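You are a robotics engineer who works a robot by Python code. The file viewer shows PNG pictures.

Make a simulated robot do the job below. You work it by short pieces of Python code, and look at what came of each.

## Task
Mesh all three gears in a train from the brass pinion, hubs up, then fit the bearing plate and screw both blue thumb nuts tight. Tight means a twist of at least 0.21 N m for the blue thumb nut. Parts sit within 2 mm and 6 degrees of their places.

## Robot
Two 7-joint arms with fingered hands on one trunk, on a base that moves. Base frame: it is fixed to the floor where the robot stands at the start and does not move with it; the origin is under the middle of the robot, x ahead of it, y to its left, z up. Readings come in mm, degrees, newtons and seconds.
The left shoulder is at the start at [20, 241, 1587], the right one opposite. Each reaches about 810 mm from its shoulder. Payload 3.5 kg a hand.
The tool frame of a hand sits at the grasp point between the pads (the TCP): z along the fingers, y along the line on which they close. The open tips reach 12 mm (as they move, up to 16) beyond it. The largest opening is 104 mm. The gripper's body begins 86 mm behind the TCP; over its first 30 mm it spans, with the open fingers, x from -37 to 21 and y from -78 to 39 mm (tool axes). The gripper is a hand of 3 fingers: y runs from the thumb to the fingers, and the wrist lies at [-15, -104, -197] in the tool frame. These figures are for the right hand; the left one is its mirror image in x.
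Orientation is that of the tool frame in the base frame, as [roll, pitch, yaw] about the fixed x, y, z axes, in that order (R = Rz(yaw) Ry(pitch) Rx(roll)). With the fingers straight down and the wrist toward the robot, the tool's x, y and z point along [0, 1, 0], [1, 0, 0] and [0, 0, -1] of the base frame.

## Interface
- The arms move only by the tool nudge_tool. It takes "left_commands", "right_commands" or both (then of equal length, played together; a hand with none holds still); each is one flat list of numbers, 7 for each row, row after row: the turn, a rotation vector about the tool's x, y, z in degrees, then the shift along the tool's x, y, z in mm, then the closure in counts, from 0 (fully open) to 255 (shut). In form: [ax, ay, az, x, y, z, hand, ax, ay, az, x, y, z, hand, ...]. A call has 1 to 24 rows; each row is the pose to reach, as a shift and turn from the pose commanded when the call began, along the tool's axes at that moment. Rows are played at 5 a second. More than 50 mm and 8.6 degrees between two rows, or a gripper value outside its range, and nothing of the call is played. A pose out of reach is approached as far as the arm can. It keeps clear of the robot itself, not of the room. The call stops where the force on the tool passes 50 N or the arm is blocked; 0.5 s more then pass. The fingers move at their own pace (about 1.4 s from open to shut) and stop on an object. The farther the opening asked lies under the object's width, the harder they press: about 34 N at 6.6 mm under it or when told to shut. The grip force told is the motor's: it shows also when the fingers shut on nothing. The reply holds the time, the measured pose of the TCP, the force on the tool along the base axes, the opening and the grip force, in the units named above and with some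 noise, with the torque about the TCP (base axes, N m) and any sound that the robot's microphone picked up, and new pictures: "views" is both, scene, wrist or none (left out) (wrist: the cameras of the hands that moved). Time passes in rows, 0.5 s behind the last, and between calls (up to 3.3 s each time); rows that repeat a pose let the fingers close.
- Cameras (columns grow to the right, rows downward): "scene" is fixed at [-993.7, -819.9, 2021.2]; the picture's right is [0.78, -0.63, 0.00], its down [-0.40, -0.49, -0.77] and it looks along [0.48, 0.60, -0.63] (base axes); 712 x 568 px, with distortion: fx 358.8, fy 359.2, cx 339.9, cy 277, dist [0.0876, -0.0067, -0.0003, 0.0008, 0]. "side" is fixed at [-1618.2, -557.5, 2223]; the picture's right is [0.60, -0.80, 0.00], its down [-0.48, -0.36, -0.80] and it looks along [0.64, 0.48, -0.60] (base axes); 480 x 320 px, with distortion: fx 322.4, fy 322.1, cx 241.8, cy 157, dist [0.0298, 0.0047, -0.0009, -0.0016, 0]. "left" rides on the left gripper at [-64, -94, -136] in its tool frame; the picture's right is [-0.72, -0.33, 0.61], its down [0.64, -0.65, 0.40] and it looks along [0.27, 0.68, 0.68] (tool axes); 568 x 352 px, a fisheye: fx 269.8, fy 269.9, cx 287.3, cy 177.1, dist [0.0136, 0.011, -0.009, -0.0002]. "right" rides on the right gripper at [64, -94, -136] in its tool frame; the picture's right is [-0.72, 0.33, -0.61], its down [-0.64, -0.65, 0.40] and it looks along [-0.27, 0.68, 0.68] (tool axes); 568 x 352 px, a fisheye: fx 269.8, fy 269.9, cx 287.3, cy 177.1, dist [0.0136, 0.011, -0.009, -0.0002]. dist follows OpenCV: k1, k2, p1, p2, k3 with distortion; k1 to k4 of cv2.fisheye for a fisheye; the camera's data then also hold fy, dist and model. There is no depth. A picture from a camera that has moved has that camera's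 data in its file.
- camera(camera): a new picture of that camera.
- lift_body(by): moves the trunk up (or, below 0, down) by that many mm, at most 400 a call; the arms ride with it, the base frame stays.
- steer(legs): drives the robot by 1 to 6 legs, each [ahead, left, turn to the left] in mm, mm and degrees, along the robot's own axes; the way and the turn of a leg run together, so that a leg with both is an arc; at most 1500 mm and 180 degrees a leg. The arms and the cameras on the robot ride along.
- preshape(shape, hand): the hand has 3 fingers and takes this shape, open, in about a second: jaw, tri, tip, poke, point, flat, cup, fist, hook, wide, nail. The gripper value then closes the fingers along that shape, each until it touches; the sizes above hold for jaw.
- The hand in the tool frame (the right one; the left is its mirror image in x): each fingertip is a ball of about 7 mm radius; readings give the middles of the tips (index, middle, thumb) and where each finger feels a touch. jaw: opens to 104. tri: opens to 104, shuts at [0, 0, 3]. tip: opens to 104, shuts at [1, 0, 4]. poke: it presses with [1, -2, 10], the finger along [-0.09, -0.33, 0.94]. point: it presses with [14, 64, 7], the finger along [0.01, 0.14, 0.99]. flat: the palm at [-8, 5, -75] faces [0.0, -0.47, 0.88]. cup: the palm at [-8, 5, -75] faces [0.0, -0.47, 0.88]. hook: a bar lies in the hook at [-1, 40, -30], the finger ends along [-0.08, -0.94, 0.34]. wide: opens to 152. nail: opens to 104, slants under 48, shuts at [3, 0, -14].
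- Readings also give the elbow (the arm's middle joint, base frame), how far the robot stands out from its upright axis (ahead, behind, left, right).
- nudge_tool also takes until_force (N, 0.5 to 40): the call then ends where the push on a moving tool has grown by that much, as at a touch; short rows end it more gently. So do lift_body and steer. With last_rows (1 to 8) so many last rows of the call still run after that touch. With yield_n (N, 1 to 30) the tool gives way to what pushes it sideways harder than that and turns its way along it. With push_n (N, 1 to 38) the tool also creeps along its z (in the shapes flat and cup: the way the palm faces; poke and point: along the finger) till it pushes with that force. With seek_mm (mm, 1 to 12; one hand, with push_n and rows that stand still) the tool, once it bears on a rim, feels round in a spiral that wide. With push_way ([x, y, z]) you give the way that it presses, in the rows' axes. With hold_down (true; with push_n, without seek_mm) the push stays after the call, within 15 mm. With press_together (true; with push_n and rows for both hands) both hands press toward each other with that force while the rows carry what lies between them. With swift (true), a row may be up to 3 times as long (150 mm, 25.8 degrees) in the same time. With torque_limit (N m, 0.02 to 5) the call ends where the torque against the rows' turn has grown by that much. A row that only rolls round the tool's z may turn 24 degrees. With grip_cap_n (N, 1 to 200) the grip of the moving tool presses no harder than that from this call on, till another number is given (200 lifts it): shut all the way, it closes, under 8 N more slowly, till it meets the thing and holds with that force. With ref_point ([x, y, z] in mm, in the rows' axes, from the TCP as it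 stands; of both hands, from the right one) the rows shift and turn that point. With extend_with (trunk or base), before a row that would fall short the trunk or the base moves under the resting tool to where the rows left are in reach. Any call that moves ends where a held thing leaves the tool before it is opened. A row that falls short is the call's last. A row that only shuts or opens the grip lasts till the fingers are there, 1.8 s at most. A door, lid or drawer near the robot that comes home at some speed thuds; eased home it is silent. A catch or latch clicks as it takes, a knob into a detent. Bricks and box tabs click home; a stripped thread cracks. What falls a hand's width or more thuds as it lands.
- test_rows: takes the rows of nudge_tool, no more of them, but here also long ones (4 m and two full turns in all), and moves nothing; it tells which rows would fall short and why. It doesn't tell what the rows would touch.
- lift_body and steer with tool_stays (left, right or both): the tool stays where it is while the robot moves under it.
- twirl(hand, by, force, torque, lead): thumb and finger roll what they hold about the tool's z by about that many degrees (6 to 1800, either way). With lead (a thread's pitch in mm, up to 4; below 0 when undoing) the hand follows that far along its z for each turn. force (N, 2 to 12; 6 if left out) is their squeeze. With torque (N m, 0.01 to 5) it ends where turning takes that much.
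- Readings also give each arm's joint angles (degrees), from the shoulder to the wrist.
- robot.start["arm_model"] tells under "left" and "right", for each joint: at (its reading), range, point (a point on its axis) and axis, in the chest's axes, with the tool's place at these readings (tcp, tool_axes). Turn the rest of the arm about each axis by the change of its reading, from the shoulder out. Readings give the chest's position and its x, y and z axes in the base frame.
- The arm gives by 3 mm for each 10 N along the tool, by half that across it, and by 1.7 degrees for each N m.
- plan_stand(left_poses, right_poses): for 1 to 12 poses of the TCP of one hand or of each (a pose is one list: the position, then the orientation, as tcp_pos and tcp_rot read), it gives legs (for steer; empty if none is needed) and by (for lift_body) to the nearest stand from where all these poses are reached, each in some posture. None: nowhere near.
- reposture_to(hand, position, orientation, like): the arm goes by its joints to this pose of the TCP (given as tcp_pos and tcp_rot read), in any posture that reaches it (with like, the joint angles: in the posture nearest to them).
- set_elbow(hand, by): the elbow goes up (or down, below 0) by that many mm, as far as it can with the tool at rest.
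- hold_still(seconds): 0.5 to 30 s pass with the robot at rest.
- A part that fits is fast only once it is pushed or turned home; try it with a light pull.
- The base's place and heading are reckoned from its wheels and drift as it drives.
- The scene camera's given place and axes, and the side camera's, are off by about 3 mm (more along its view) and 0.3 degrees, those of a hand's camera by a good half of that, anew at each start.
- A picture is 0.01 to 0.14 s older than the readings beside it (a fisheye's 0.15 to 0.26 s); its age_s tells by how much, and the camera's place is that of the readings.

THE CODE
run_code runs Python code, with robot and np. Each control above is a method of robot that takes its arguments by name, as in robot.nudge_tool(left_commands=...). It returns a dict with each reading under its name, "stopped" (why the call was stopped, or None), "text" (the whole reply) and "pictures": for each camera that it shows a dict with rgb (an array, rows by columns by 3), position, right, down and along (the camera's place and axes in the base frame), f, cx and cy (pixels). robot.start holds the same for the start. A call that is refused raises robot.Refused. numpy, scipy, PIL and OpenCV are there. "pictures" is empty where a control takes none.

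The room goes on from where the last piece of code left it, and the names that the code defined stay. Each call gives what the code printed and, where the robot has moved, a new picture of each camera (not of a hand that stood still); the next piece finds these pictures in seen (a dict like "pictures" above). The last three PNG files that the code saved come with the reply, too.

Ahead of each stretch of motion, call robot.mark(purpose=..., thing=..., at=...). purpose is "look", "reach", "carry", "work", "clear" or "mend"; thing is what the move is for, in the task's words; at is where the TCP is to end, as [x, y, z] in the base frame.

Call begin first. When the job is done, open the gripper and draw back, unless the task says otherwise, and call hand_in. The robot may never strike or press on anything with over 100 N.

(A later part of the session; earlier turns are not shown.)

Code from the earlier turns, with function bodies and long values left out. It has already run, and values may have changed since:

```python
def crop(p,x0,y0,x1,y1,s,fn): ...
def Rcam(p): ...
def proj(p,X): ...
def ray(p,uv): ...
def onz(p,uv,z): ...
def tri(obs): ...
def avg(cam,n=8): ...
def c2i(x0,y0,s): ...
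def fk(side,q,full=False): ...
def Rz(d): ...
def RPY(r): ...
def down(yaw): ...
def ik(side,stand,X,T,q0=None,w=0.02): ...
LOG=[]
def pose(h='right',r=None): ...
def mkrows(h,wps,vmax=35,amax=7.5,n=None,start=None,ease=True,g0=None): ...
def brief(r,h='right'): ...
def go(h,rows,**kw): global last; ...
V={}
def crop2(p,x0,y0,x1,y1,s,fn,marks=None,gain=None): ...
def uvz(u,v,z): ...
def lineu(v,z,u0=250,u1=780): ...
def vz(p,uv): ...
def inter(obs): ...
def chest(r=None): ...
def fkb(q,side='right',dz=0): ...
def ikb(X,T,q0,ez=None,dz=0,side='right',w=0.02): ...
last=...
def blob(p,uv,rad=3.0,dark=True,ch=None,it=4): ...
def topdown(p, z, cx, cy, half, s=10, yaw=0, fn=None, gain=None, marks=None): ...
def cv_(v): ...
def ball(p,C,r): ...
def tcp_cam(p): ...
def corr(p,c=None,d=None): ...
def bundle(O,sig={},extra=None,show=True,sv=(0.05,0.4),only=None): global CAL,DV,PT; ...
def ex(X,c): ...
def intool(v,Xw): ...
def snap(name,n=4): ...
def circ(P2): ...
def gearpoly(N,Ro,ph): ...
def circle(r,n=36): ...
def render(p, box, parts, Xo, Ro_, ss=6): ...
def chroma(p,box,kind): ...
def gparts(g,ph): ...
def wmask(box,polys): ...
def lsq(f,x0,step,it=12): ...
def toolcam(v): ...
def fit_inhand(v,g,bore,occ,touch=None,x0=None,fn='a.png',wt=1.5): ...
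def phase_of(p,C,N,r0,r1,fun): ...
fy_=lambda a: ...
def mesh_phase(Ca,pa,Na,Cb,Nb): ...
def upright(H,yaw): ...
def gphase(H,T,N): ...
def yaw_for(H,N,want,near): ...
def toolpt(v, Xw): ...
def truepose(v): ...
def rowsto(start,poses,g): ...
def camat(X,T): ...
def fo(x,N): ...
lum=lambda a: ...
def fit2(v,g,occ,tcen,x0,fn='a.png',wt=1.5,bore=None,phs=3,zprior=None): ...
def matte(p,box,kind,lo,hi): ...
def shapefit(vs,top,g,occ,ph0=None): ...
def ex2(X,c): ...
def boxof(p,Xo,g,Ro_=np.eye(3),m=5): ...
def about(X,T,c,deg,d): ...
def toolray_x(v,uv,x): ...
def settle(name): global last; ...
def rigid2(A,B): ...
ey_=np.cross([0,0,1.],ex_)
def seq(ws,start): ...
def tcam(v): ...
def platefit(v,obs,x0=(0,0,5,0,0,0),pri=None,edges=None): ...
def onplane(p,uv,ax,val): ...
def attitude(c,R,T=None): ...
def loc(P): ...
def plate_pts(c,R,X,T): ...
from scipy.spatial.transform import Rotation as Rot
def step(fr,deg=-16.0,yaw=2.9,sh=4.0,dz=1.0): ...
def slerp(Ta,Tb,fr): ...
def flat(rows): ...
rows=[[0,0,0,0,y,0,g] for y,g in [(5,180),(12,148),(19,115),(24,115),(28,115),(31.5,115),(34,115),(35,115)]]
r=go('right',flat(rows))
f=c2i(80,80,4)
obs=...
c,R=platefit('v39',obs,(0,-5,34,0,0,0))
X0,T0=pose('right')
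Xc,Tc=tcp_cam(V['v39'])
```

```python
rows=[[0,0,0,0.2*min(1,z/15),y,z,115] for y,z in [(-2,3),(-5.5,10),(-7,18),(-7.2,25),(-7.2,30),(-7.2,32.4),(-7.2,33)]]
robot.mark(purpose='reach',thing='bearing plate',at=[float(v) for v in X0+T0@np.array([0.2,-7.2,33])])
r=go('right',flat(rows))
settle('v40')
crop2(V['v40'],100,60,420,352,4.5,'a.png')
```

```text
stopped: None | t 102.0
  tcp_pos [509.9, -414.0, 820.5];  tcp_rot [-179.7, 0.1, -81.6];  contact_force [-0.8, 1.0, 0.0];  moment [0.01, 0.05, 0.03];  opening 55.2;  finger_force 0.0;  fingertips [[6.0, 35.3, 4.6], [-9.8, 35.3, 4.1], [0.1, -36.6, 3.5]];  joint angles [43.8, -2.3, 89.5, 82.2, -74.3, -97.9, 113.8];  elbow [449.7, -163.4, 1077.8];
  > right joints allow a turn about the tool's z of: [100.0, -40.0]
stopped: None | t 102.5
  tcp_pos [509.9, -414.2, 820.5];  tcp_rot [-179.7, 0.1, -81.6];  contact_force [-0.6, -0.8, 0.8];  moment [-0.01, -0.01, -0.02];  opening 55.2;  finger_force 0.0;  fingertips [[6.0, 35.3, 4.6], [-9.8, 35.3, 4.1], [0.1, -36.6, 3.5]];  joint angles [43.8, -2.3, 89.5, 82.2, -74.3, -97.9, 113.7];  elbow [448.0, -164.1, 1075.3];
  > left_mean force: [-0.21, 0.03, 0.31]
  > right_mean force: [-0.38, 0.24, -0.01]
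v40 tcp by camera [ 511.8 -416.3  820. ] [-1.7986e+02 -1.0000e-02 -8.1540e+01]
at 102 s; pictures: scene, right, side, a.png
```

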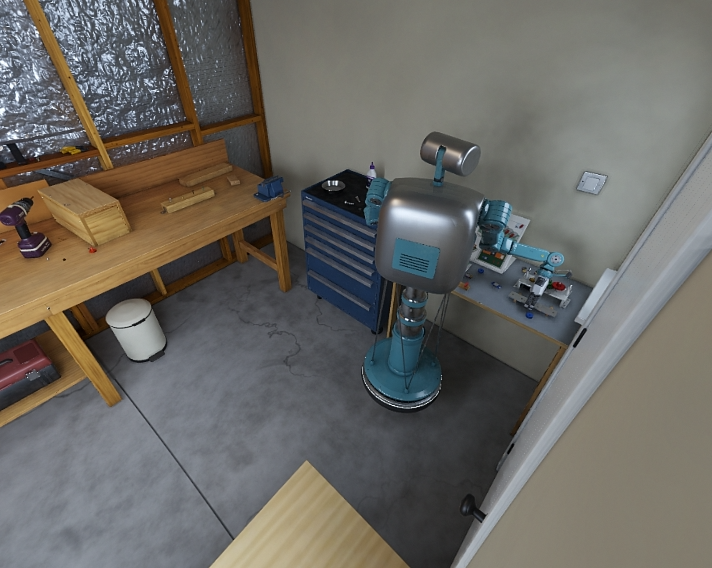

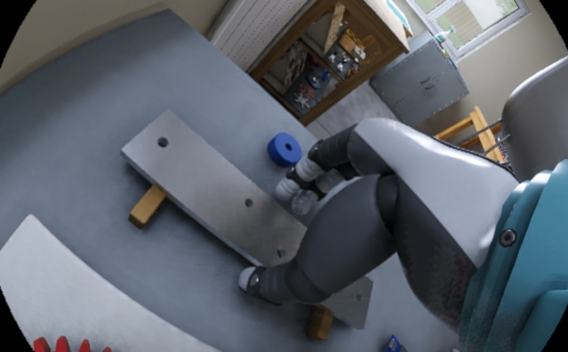

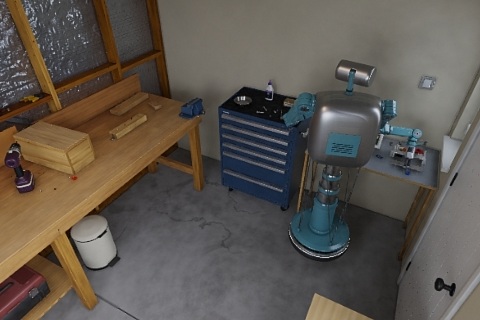

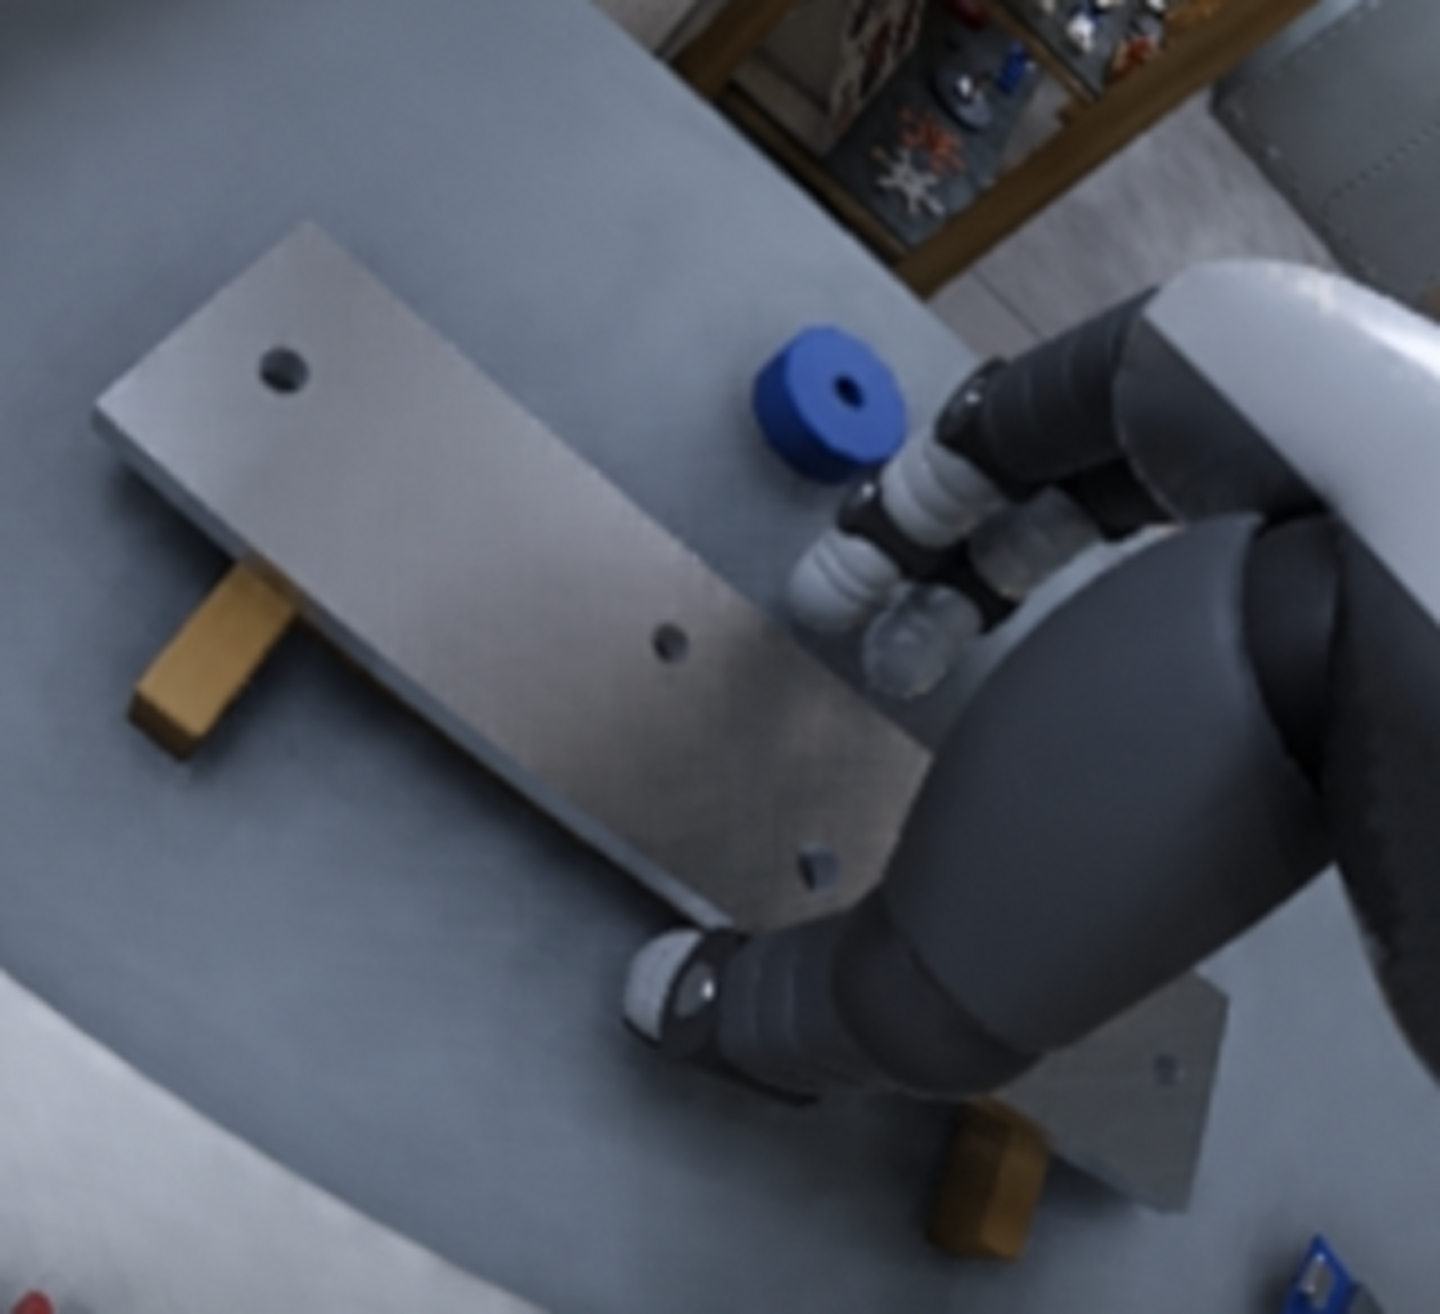

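```python
f=c2i(100,60,4.5)
obs={'h5':f(284,370),'h4':f(670,642),'h3':f(818,867),'h1':f(1168,1070),'cpp':f(308,220),'cpm':f(95,404),'cmp':f(1229,997),'cmm':f(1186,1212)}
c,R=platefit('v40',obs,(0,0,1,0,0,0))
pt=tcam('v40')
tips=np.array(last['right_fingertips'])
mk=[proj(pt,t) for t in tips]
print(mk)
# fingertip outline by the model
ms=[]
for t in tips:
    d=t-pt['position']; d/=np.linalg.norm(d)
    a=np.cross(d,[0,0,1.]);a/=np.linalg.norm(a);b=np.cross(d,a)
    ms+=[proj(pt,t+7*(np.cos(q)*a+np.sin(q)*b)) for q in np.linspace(0,2*np.pi,12,endpoint=False)]
crop2(V['v40'],225,170,335,305,10,'a.png',marks=ms)
for r_ in LOG[-26:]:
    print(r_.get('time_s'),r_.get('right_tcp_pos'),r_.get('right_opening'),r_.get('right_finger_force'),r_.get('right_fingertips'),r_.get('right_touch'))
```

```text
v40 plate in tool [-0.9  -2.23  1.16  0.24 -0.38  0.19] sd [0.12 0.15 0.21 0.46 0.16 0.11] res px [-0.   0.3 -0.2  0.1  0.3 -0.  -0.6 -0.2  0.3 -0.  -0.2 -0.2  0.3 -0.1
  0.2  0.1]
[array([[282.63644988, 190.31657725]]), array([[298.27021377, 203.27185299]]), array([[249.56864612, 279.64697102]])]
39.5 [402.2, -236.2, 830.4] 6.6 13.7 [[6.7, 5.3, 5.3], [-10.8, 7.9, 4.0], [0.2, -19.1, 3.3]] [[4.0, 2.5, 8.3], [-8.8, 6.5, 11.7], [-0.2, -14.8, 4.5]]
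42.9 [581.7, -429.5, 948.3] 0.2 10.6 [[6.1, -5.3, 0.9], [-10.9, 7.0, 5.0], [0.6, -9.8, 2.8]] [None, [-9.1, 2.5, 5.9], [0.9, -8.3, 2.4]]
45.0 [636.3, -400.1, 936.9] 0.2 8.8 [[4.4, -6.9, 0.9], [-10.6, 5.5, 4.7], [-0.2, -11.1, 3.0]] [None, [-10.0, -0.1, 6.4], None]
46.1 [638.1, -399.2, 934.2] 0.2 6.6 [[5.0, -7.2, -0.2], [-10.6, 5.5, 4.7], [-0.8, -10.7, 3.5]] [None, [-9.7, -0.2, 4.8], None]
47.6 [639.7, -397.4, 930.8] 0.2 6.6 [[4.7, -5.5, 1.2], [-10.6, 5.5, 4.7], [0.2, -11.6, 2.6]] [None, [-9.6, -0.2, 6.4], None]
49.9 [639.5, -396.5, 909.3] 0.2 13.9 [[5.2, -7.2, 0.0], [-12.1, 5.2, 5.2], [-1.4, -10.3, 2.8]] [None, [-10.3, 0.9, 5.8], None]
52.6 [638.6, -397.1, 892.0] 0.2 15.4 [[7.9, -8.5, -0.5], [-10.5, 5.5, 4.6], [-1.4, -10.3, 2.8]] [None, [-9.7, 1.3, 5.8], [-2.6, -10.9, 7.3]]
55.9 [653.5, -412.3, 936.7] 40.6 0.1 [[5.9, 27.9, 4.0], [-11.1, 27.9, 4.0], [-0.8, -29.3, 3.5]] None
58.2 [772.6, -375.0, 861.5] 40.7 0.0 [[5.9, 27.9, 4.0], [-11.1, 27.9, 4.0], [-0.8, -29.3, 3.5]] None
61.5 [784.1, -380.3, 819.5] 33.3 0.1 [[5.5, 24.5, 4.1], [-10.3, 24.3, 4.2], [-0.3, -24.5, 3.4]] [None, None, [4.2, -29.1, 12.1]]
62.9 [783.1, -377.4, 821.1] 13.5 10.0 [[6.2, 11.2, 3.6], [-11.9, 11.5, 3.9], [-0.4, -16.6, 3.0]] [[3.7, 7.0, 4.4], [-5.9, 6.7, 4.3], [-1.2, -10.9, 2.3]]
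65.5 [666.3, -453.8, 943.9] 9.8 8.4 [[7.1, 10.4, 3.5], [-11.9, 11.5, 3.9], [0.0, -14.8, 2.9]] [[3.4, 7.5, 4.5], [-7.8, 7.8, 3.9], [-1.3, -10.3, 3.1]]
69.0 [647.6, -441.0, 920.4] 10.4 10.6 [[7.1, 10.4, 3.5], [-11.4, 11.3, 2.9], [0.0, -14.8, 2.9]] [[3.9, 6.9, 4.1], [-6.6, 8.8, 3.1], [-0.7, -9.7, 2.6]]
72.0 [646.7, -442.4, 901.6] 11.9 12.3 [[4.7, 10.2, 4.7], [-10.6, 12.0, 4.1], [0.0, -14.8, 2.9]] [[2.7, 7.1, 3.7], [-7.5, 9.4, 2.9], [-0.8, -8.9, 3.6]]
75.0 [646.9, -442.2, 896.9] 10.5 11.9 [[5.4, 10.6, 4.4], [-11.2, 11.1, 2.4], [0.0, -14.8, 2.9]] [[4.3, 7.1, 4.4], [-7.1, 7.5, 2.6], [-1.2, -10.4, 4.0]]
76.8 [647.2, -442.9, 892.7] 11.0 12.5 [[6.6, 9.8, 3.0], [-10.6, 11.1, 3.1], [-1.1, -15.1, 3.9]] [[3.4, 6.6, 3.7], [-6.2, 7.9, 2.7], [-1.0, -9.9, 3.2]]
79.5 [639.4, -443.2, 942.5] 46.4 0.1 [[5.9, 29.4, 4.1], [-11.1, 30.6, 4.7], [-0.3, -30.8, 3.0]] None
84.5 [521.3, -410.9, 866.2] 71.3 0.1 [[5.4, 43.1, 3.7], [-10.6, 43.7, 4.0], [0.1, -44.2, 2.4]] None
86.5 [522.0, -413.1, 819.2] 61.7 0.1 [[6.2, 38.2, 3.7], [-10.8, 38.9, 4.1], [0.2, -39.2, 2.6]] None
88.9 [522.6, -412.3, 817.4] 25.1 21.9 [[6.0, 11.2, 1.2], [-10.7, 14.7, 0.5], [2.0, -4.7, -1.8]] [[6.0, 7.3, -0.8], None, [2.8, -1.0, -0.2]]
91.0 [540.8, -409.7, 822.7] 8.8 16.4 [[5.2, 8.6, 2.6], [-11.3, 10.0, 3.5], [1.2, -7.1, 1.3]] [[4.8, 4.2, 1.6], [-11.1, 5.2, 1.9], [1.1, -1.4, 2.3]]
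93.2 [539.4, -410.1, 821.7] 7.9 15.9 [[5.2, 8.6, 2.6], [-11.3, 10.0, 3.5], [1.2, -7.1, 1.3]] [[5.5, 3.7, 2.0], [-10.5, 5.1, 1.1], [0.1, -2.7, 1.9]]
95.5 [539.9, -408.9, 820.9] 7.9 16.0 [[5.2, 8.6, 2.6], [-11.1, 10.2, 4.8], [1.2, -7.1, 1.3]] [[5.3, 3.7, 1.9], [-11.3, 5.7, 1.7], [1.2, -2.1, 1.0]]
98.4 [537.5, -411.0, 853.2] 18.7 0.1 [[6.9, 16.1, 3.5], [-10.6, 16.1, 4.3], [-0.8, -16.8, 2.6]] None
100.3 [503.5, -415.6, 853.3] 54.7 0.0 [[6.0, 35.3, 4.6], [-9.8, 35.3, 4.1], [0.1, -36.6, 3.5]] None
102.0 [509.9, -414.0, 820.5] 55.2 0.0 [[6.0, 35.3, 4.6], [-9.8, 35.3, 4.1], [0.1, -36.6, 3.5]] None
at 102 s; pictures: a.png
```

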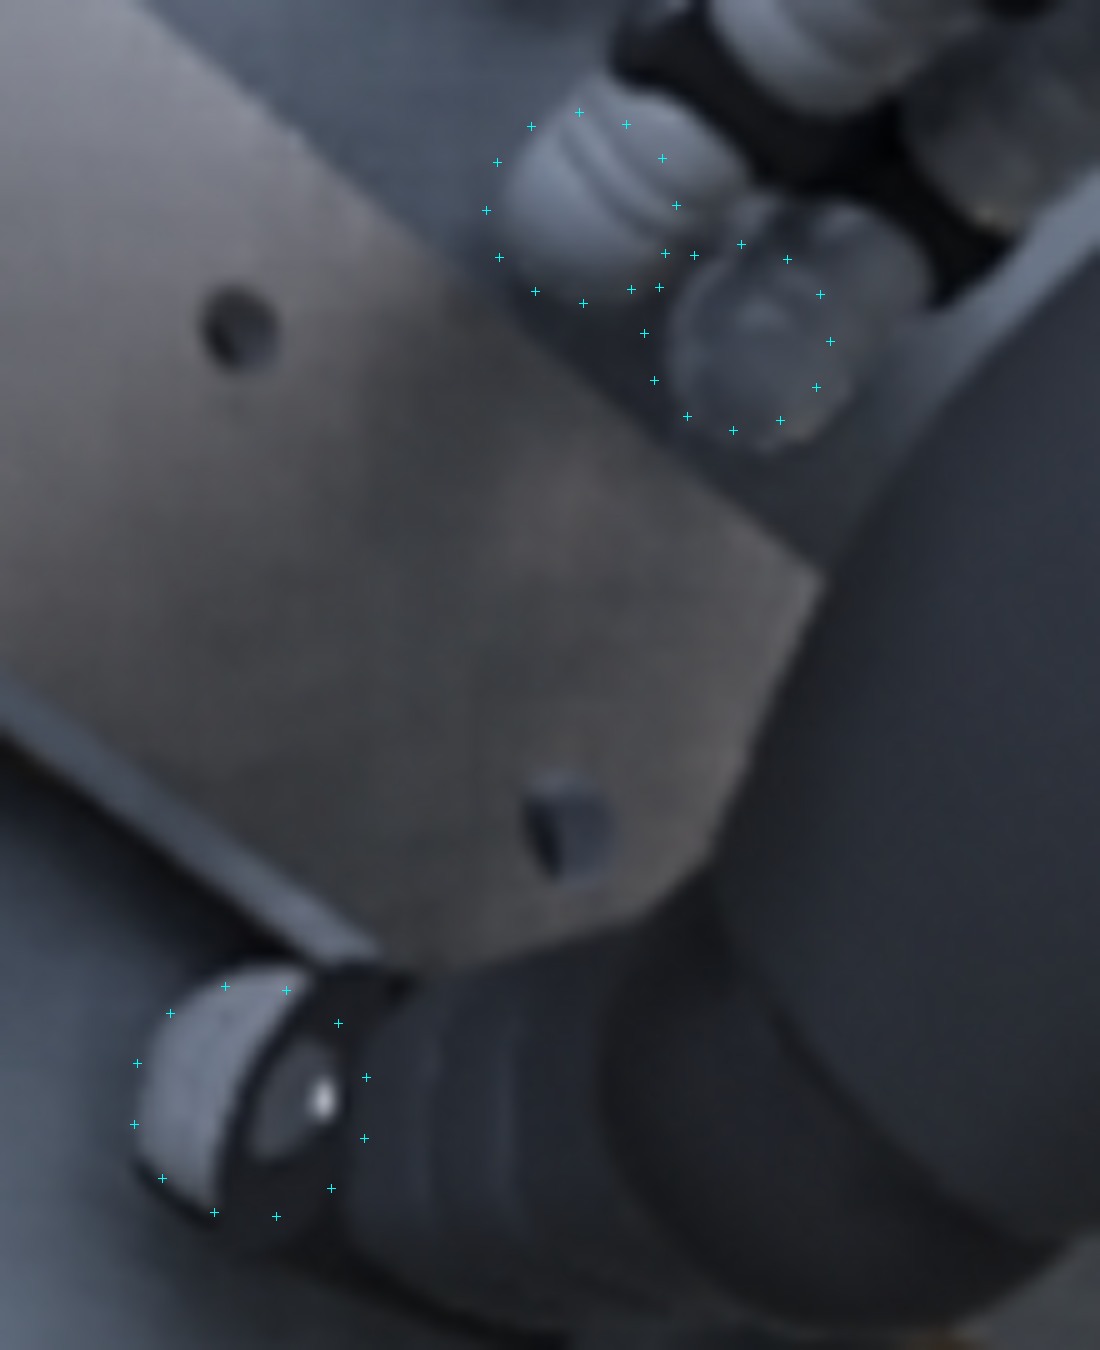

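```python
X0,T0=pose('right')
robot.mark(purpose='reach',thing='bearing plate',at=[float(v) for v in X0+T0@np.array([0.3,-1.5,0.4])])
rows=[[0,0,0,0.3,-1.5,0.4,g] for g in (124,136,146,160,160)]
r=go('right',flat(rows),grip_cap_n=7.5)
snap('v41')
crop2(V['v41'],100,60,420,352,4.5,'a.png')
```

```text
stopped: None | t 104.2
  tcp_pos [512.3, -415.1, 819.1];  tcp_rot [-179.7, 0.1, -81.6];  contact_force [1.1, 1.5, -0.3];  moment [0.0, 0.01, -0.01];  opening 41.0;  finger_force 7.4;  fingertips [[5.9, 28.1, 4.3], [-10.8, 28.6, 4.2], [0.1, -27.3, 3.7]];  joint angles [43.8, -2.1, 89.5, 81.7, -74.3, -97.8, 114.1];  elbow [448.2, -165.1, 1074.4];
  > left_mean force: [0.24, 0.02, 0.03]
  > right_mean force: [0.29, -0.03, -0.02]
  > right_touch: [[6.5, 23.2, 3.6], [-10.9, 22.6, 4.5], [-0.1, -20.6, 2.9]]
  > right joints allow a turn about the tool's z of: [100.0, -40.0]
v41 tcp by camera [ 513.  -416.6  818.9] [-1.7988e+02 -2.0000e-02 -8.1460e+01]
at 104 s; pictures: scene, right, side, a.png
```

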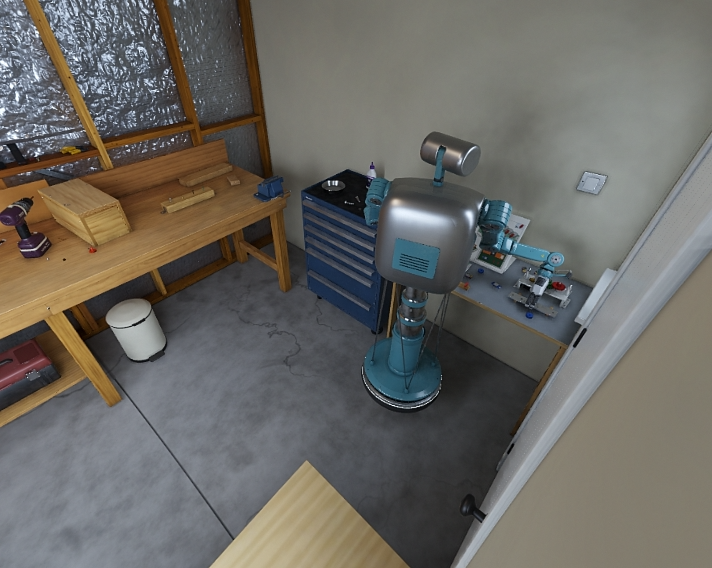

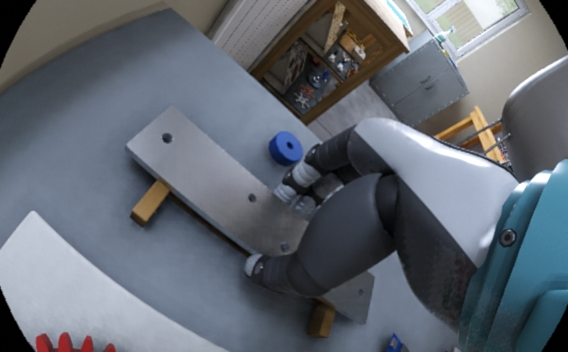

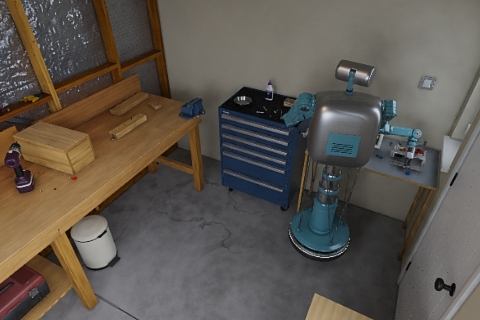

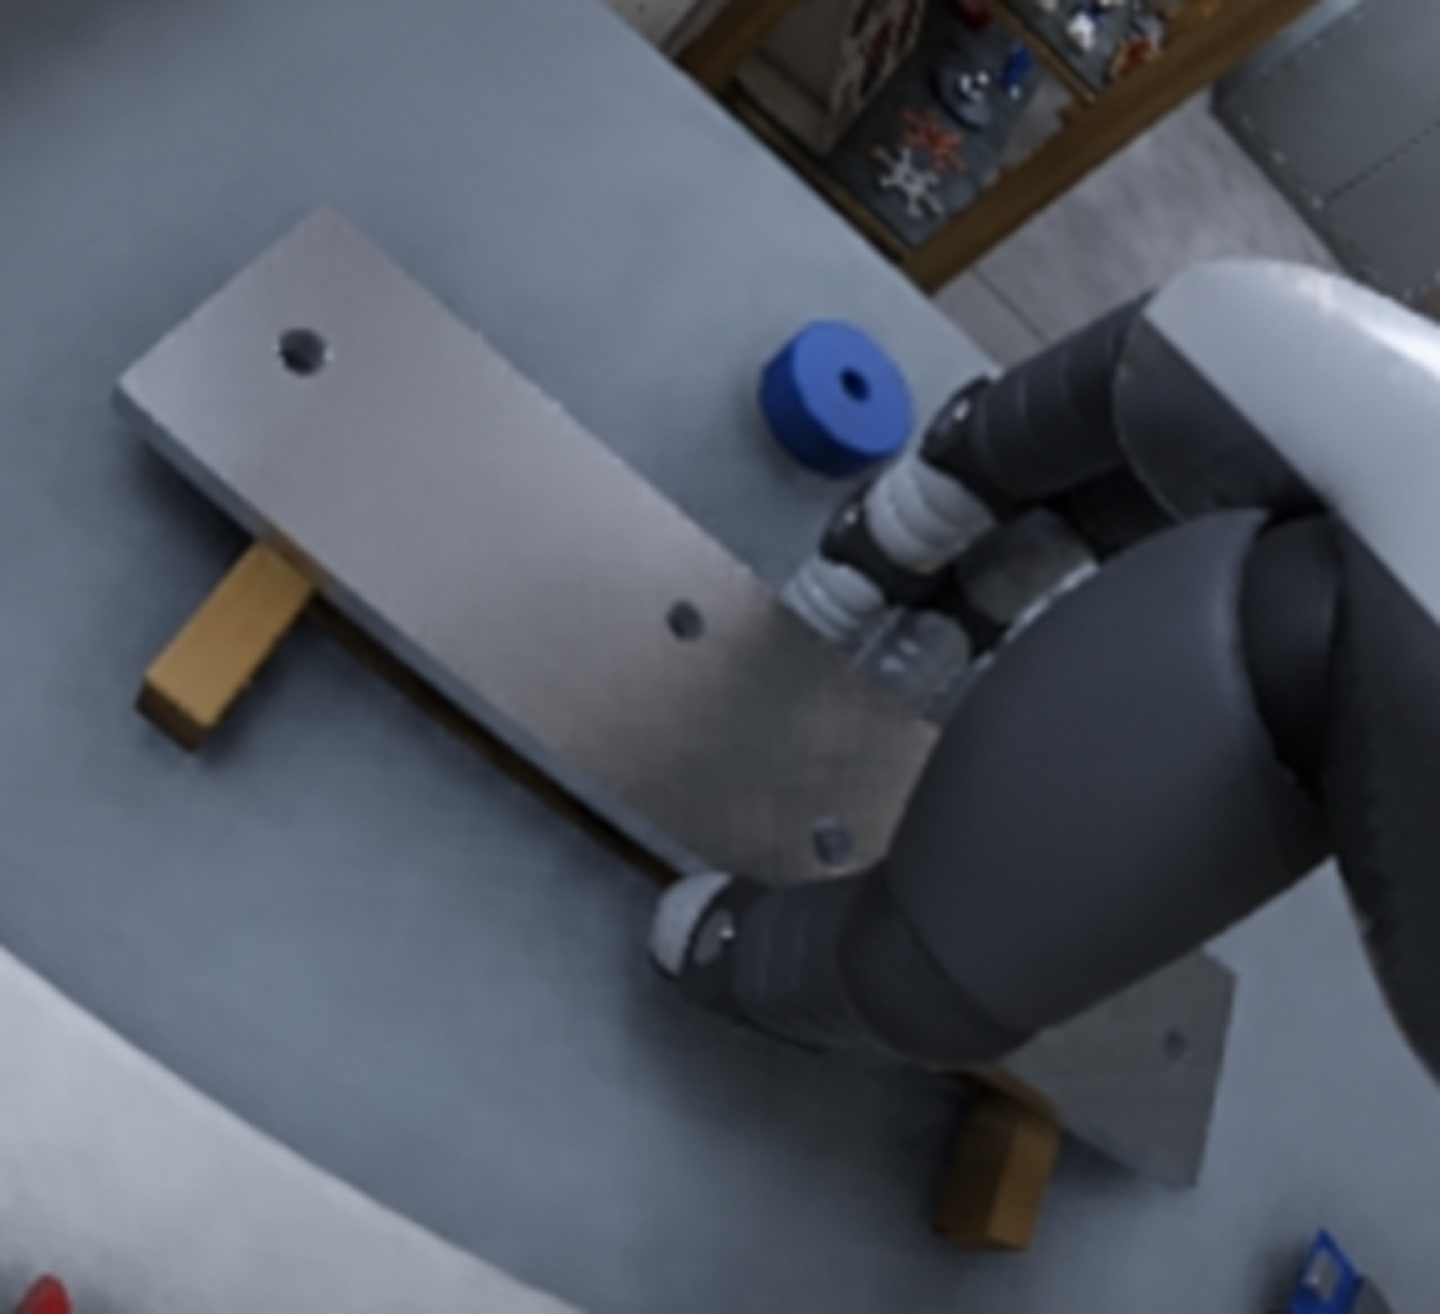

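```python
f=c2i(100,60,4.5)
obs={'h5':f(302,351),'h4':f(685,620),'h3':f(833,843),'h1':f(1176,1046),'cpp':f(326,203),'cpm':f(116,381),'cmp':f(1237,974),'cmm':f(1194,1187)}
c,R=platefit('v41',obs,(0,0,1,0,0,0))
X0,T0=pose('right')
robot.mark(purpose='carry',thing='bearing plate',at=[float(v) for v in X0+np.array([0,0,12])])
rows=[[0,0,0,0,0,z,160] for z in (-1.5,-5,-9.5,-12)]
r=go('right',flat(rows))
snap('v42')
crop2(V['v42'],100,60,420,352,4.5,'a.png')
```

```text
v41 plate in tool [-0.93  1.95  0.2   0.09 -0.24 -0.15] sd [0.12 0.16 0.21 0.45 0.16 0.12] res px [ 0.2  0.1 -0.1 -0.1  0.1 -0.2 -0.5 -0.1  0.1 -0.2 -0.2  0.2  0.   0.1
  0.4  0.2]
stopped: None | t 105.3
  tcp_pos [511.3, -413.9, 831.6];  tcp_rot [-179.7, 0.1, -81.6];  contact_force [-0.3, 0.6, -1.1];  moment [0.02, 0.06, 0.0];  opening 41.6;  finger_force 7.8;  fingertips [[5.9, 28.1, 4.3], [-10.8, 28.6, 4.2], [0.1, -27.3, 3.7]];  joint angles [44.5, -2.7, 88.8, 84.2, -75.1, -99.1, 112.3];  elbow [451.6, -162.2, 1077.9];
  > right_touch: [[5.6, 22.6, 4.1], [-12.4, 23.5, 3.4], [0.2, -21.4, 3.2]]
  > right joints allow a turn about the tool's z of: [100.0, -40.0]
v42 tcp by camera [ 511.6 -417.4  831.7] [-1.7995e+02 -1.0000e-02 -8.1410e+01]
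at 105 s; pictures: scene, right, side, a.png
```

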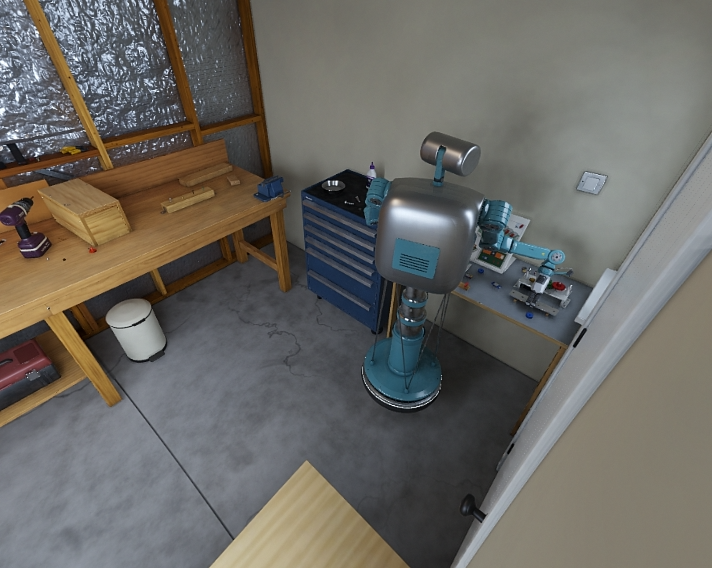

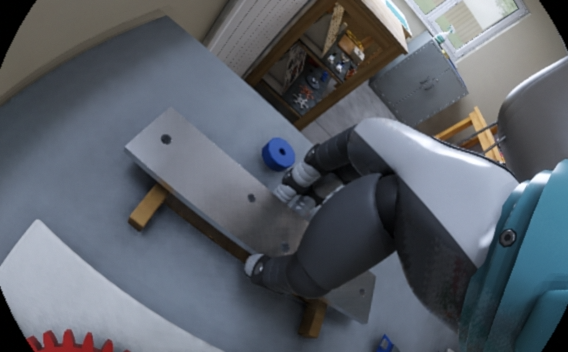

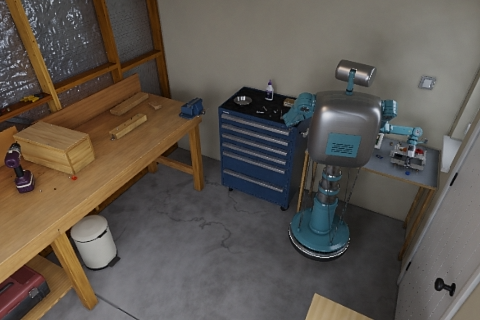

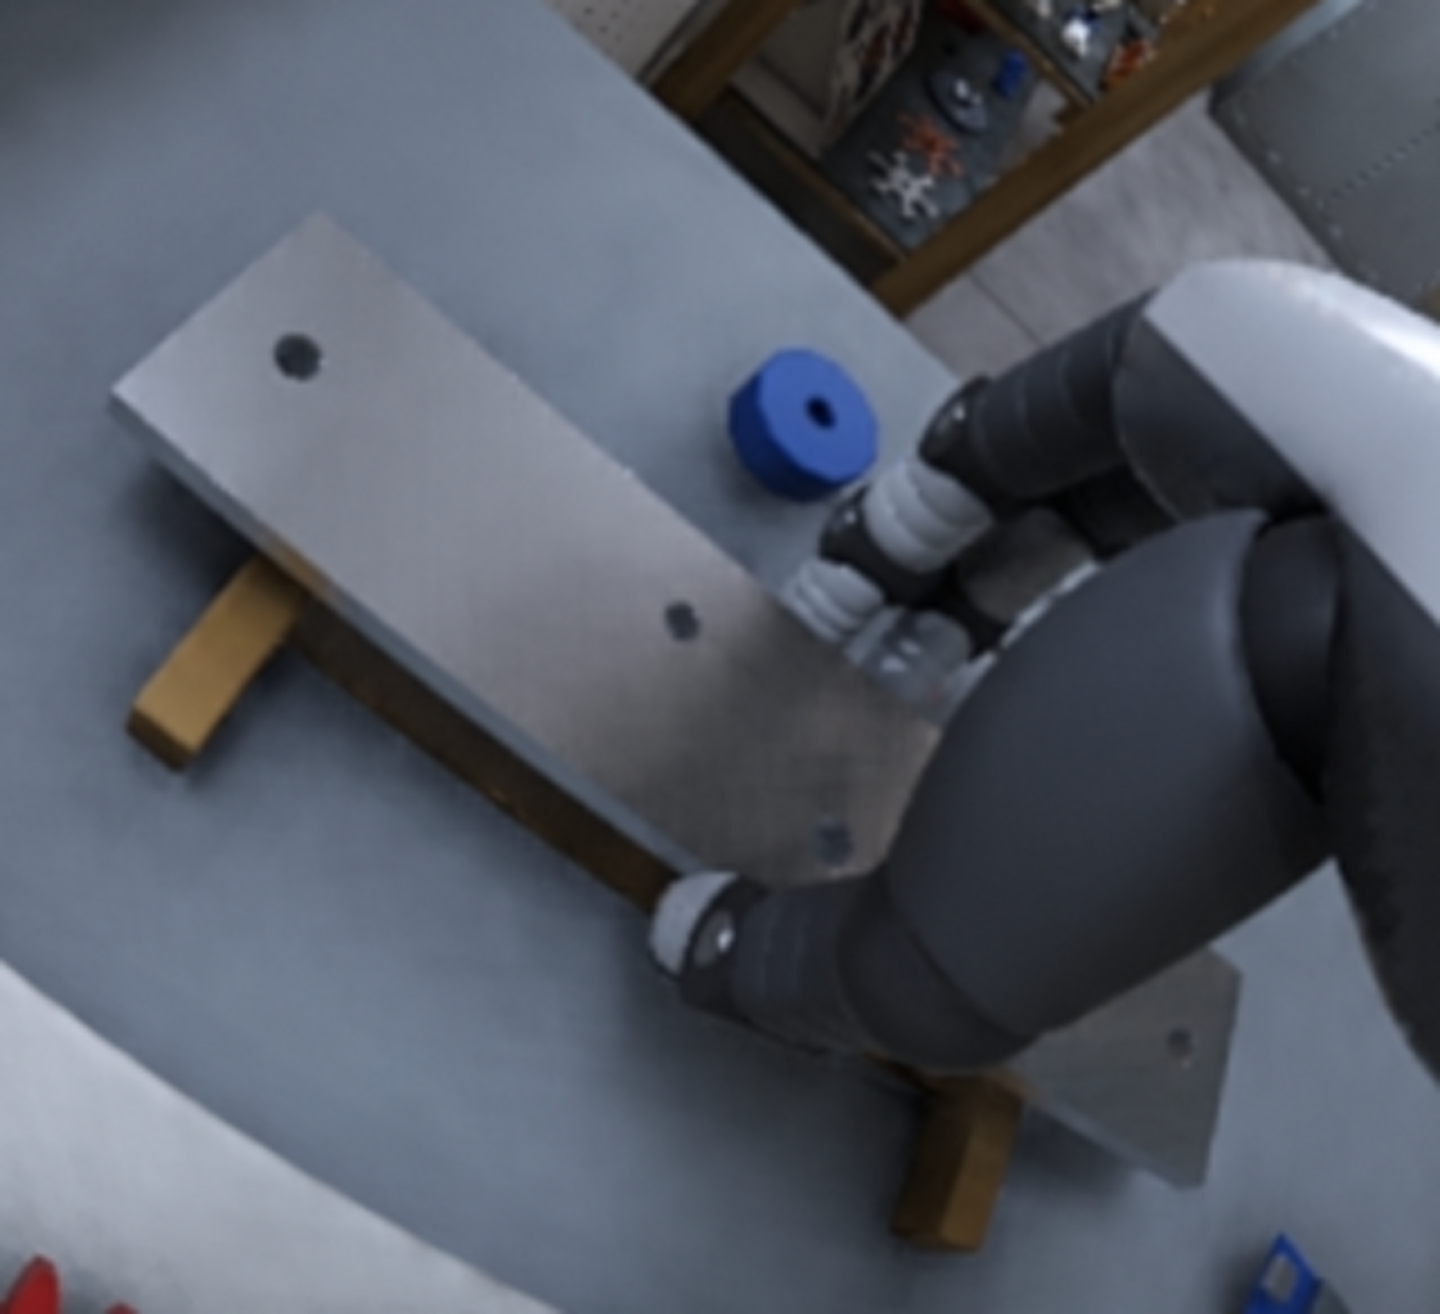

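```python
f=c2i(100,60,4.5)
obs={'h5':f(297,357),'h4':f(682,622),'h3':f(833,843),'h1':f(1180,1043),'cpp':f(319,208),'cpm':f(112,388),'cmp':f(1241,972),'cmm':f(1200,1186)}
c,R=platefit('v42',obs,(0,0,1,0,0,0))
X0,T0=pose('right')
Cg=(PT['p1']+PT['p2'])/2; dg=PT['p1']-PT['p2']; yawg=np.degrees(np.arctan2(dg[1],dg[0])); print(Cg,yawg,np.linalg.norm(dg))
yaw0=Rot.from_matrix(T0).as_euler('xyz',degrees=True)[2]
tot=yawg-yaw0+0.0
Tg=down(yawg)
Xg=Cg-Tg@np.array([c[0],c[1],0]); Xg[2]=925
print(Xg,tot)
n=24
t=np.arange(1,n+1)/n
def sm(u): u=np.clip(u,0,1); return u*u*(3-2*u)
def trap(u,a=0.25):
    u=np.clip(u,0,1); v=1/(1-a)
    return np.where(u<a,v*u*u/(2*a),np.where(u>1-a,1-v*(1-u)**2/(2*a),v*(u-a/2)))
ang=tot*trap((t-0.13)/0.85)
z=X0[2]+(938-X0[2])*sm(t/0.3)-(938-Xg[2])*sm((t-0.8)/0.2)
s=sm((t-0.22)/0.72)
rows=[]
for i in range(n):
    P=np.array([X0[0]+(Xg[0]-X0[0])*s[i],X0[1]+(Xg[1]-X0[1])*s[i],z[i]])
    d=T0.T@(P-X0)
    rows.append([0,0,-ang[i],*d,160])
    print(i,np.round(P),round(float(ang[i])))
rows=np.array(rows)
print(np.abs(np.diff(rows[:,2])).max())
print(robot.test_rows(right_commands=flat(rows))['text'])
```

```text
v42 plate in tool [-0.8   1.73  0.14  0.34 -0.84 -0.4 ] sd [0.12 0.16 0.21 0.45 0.16 0.12] res px [ 0.2 -0.  -0.  -0.2  0.1 -0.1 -0.4  0.1  0.3  0.  -0.3  0.2 -0.  -0.1
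  0.3  0. ]
[ 637.61468765 -398.93988631  910.48529617] 99.13084984858207 181.58878863574378
[ 635.78009738 -398.42313669  925.        ] 180.73084984858207
0 [ 511. -414.  837.] 0
1 [ 511. -414.  852.] 0
2 [ 511. -414.  872.] 0
3 [ 511. -414.  894.] 1
4 [ 511. -414.  914.] 4
5 [ 512. -414.  930.] 10
6 [ 515. -413.  938.] 17
7 [ 520. -413.  938.] 28
8 [ 526. -412.  938.] 39
9 [ 534. -411.  938.] 51
10 [ 543. -410.  938.] 63
11 [ 553. -409.  938.] 75
12 [ 564. -407.  938.] 87
13 [ 574. -406.  938.] 98
14 [ 585. -405.  938.] 110
15 [ 596. -403.  938.] 122
16 [ 605. -402.  938.] 134
17 [ 614. -401.  938.] 146
18 [ 622. -400.  938.] 157
19 [ 628. -399.  937.] 166
20 [ 633. -399.  934.] 173
21 [ 635. -398.  930.] 178
22 [ 636. -398.  926.] 180
23 [ 636. -398.  925.] 181
11.812473846312585
every row is in reach
right fingertips at the last pose, as now bent (base frame): [[663.0, -388.0, 920.0], [667.0, -404.0, 920.0], [610.0, -402.0, 921.0]]
at 105 s; pictures: scene, side
```

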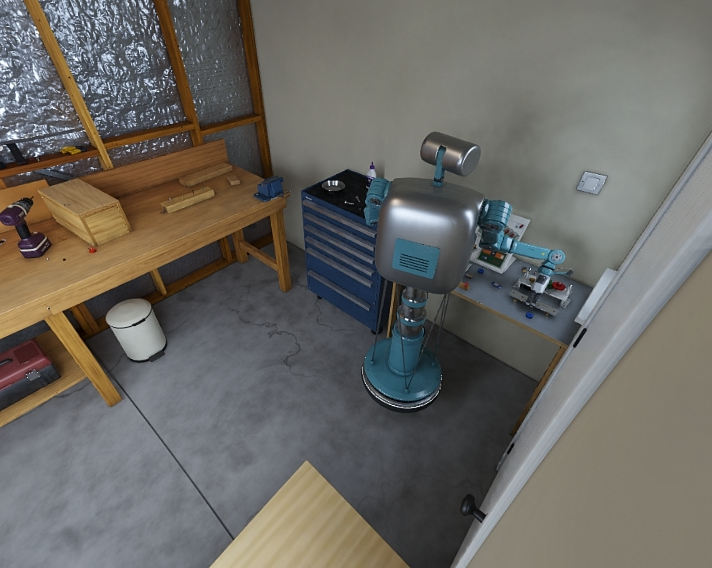

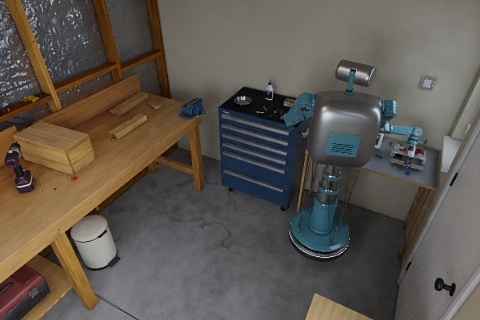

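```python
robot.mark(purpose='carry',thing='bearing plate',at=[float(v) for v in Xg])
try:
    r=go('right',flat(rows))
    settle('v43')
    crop2(V['v43'],100,60,420,352,4.5,'a.png')
except robot.Refused as e:
    print('refused',e)
```

```text
refused row 8 steps farther than a row can; nothing moved
at 105 s; pictures: scene, side
```

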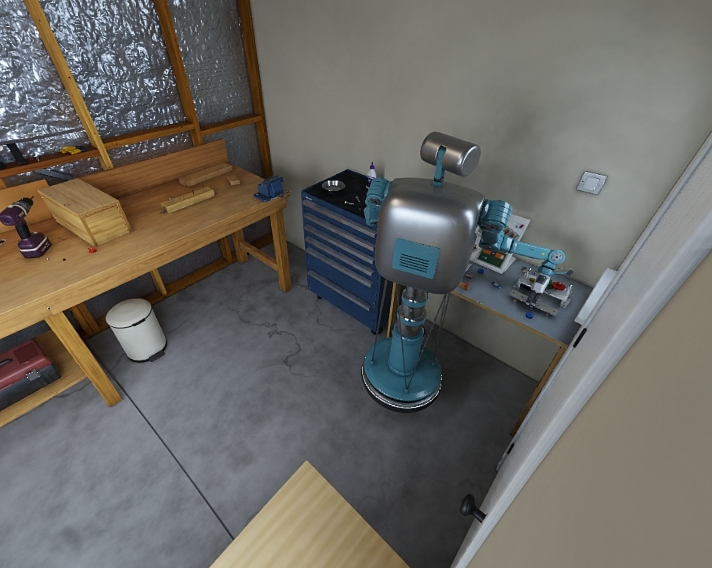

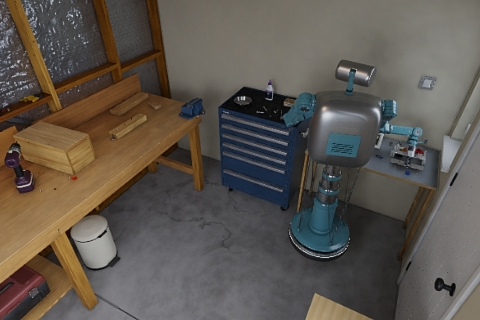

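```python
st=np.array([2.5,6,8.3]+[8.45]*18+[6.5,3.8,1.5]); st*=tot/st.sum(); print(st.max())
ang=np.cumsum(st)
z=X0[2]+(938-X0[2])*sm(t/0.3)-(938-Xg[2])*sm((t-0.8)/0.2)
s=sm((t-0.22)/0.72)
rows=[]
for i in range(n):
    P=np.array([X0[0]+(Xg[0]-X0[0])*s[i],X0[1]+(Xg[1]-X0[1])*s[i],z[i]])
    rows.append([0,0,-ang[i],*(T0.T@(P-X0)),160])
    if i<8: print(i,np.round(P),round(float(ang[i])),'corner y',round(11-104.6*np.sin(np.radians(ang[i]))-22.3*np.cos(np.radians(ang[i]))-(P-X0)@(-ey_)))
tr=robot.test_rows(right_commands=flat(rows))['text']; print(tr)
if 'every row is in reach' in tr and st.max()<8.58:
    robot.mark(purpose='carry',thing='bearing plate',at=[float(v) for v in Xg])
    r=go('right',flat(rows))
    settle('v43')
    crop2(V['v43'],100,60,420,352,4.5,'a.png')
```

```text
8.451442618818586
0 [ 511. -414.  837.] 3 corner y -16
1 [ 511. -414.  852.] 9 corner y -27
2 [ 511. -414.  872.] 17 corner y -41
3 [ 511. -414.  894.] 25 corner y -54
4 [ 511. -414.  914.] 34 corner y -66
5 [ 512. -414.  930.] 42 corner y -76
6 [ 515. -413.  938.] 51 corner y -87
7 [ 520. -413.  938.] 59 corner y -99
every row is in reach
right fingertips at the last pose, as now bent (base frame): [[663.0, -388.0, 920.0], [667.0, -404.0, 920.0], [610.0, -402.0, 921.0]]
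stopped: None | t 110.6
  tcp_pos [636.1, -398.8, 924.2];  tcp_rot [-179.7, 0.1, 99.3];  contact_force [0.5, 0.1, -1.3];  moment [0.0, 0.0, -0.02];  opening 41.6;  finger_force 7.8;  fingertips [[5.9, 28.1, 4.3], [-10.8, 28.6, 4.2], [0.1, -27.3, 3.7]];  joint angles [-21.8, 31.3, 41.8, 109.3, 44.8, -68.0, -6.3];  elbow [263.3, -426.2, 1071.2];
  > right_touch: [[6.1, 23.2, 4.1], [-11.1, 23.0, 4.5], [0.1, -21.4, 3.4]]
  > right joints allow a turn about the tool's z of: [240.0, -180.0]
stopped: None | t 111.1
  tcp_pos [636.3, -398.7, 924.2];  tcp_rot [-179.7, 0.1, 99.3];  contact_force [0.4, 0.2, -1.0];  moment [-0.03, 0.01, 0.0];  opening 41.6;  finger_force 7.4;  fingertips [[5.9, 28.1, 4.3], [-10.8, 28.6, 4.2], [0.1, -27.3, 3.7]];  joint angles [-21.8, 31.4, 41.7, 109.3, 44.8, -68.0, -6.3];  elbow [263.3, -426.2, 1071.2];
  > left_mean force: [-0.14, -0.27, -0.13]
  > right_mean force: [-0.21, 0.48, -1.07]
  > right_touch: [[6.1, 23.5, 4.4], [-11.4, 23.4, 4.2], [-1.1, -20.9, 2.6]]
v43 tcp by camera [ 635.4 -396.5  923.4] [-1.7967e+02 -2.0000e-02  9.9450e+01]
at 111 s; pictures: scene, right, side, a.png
```

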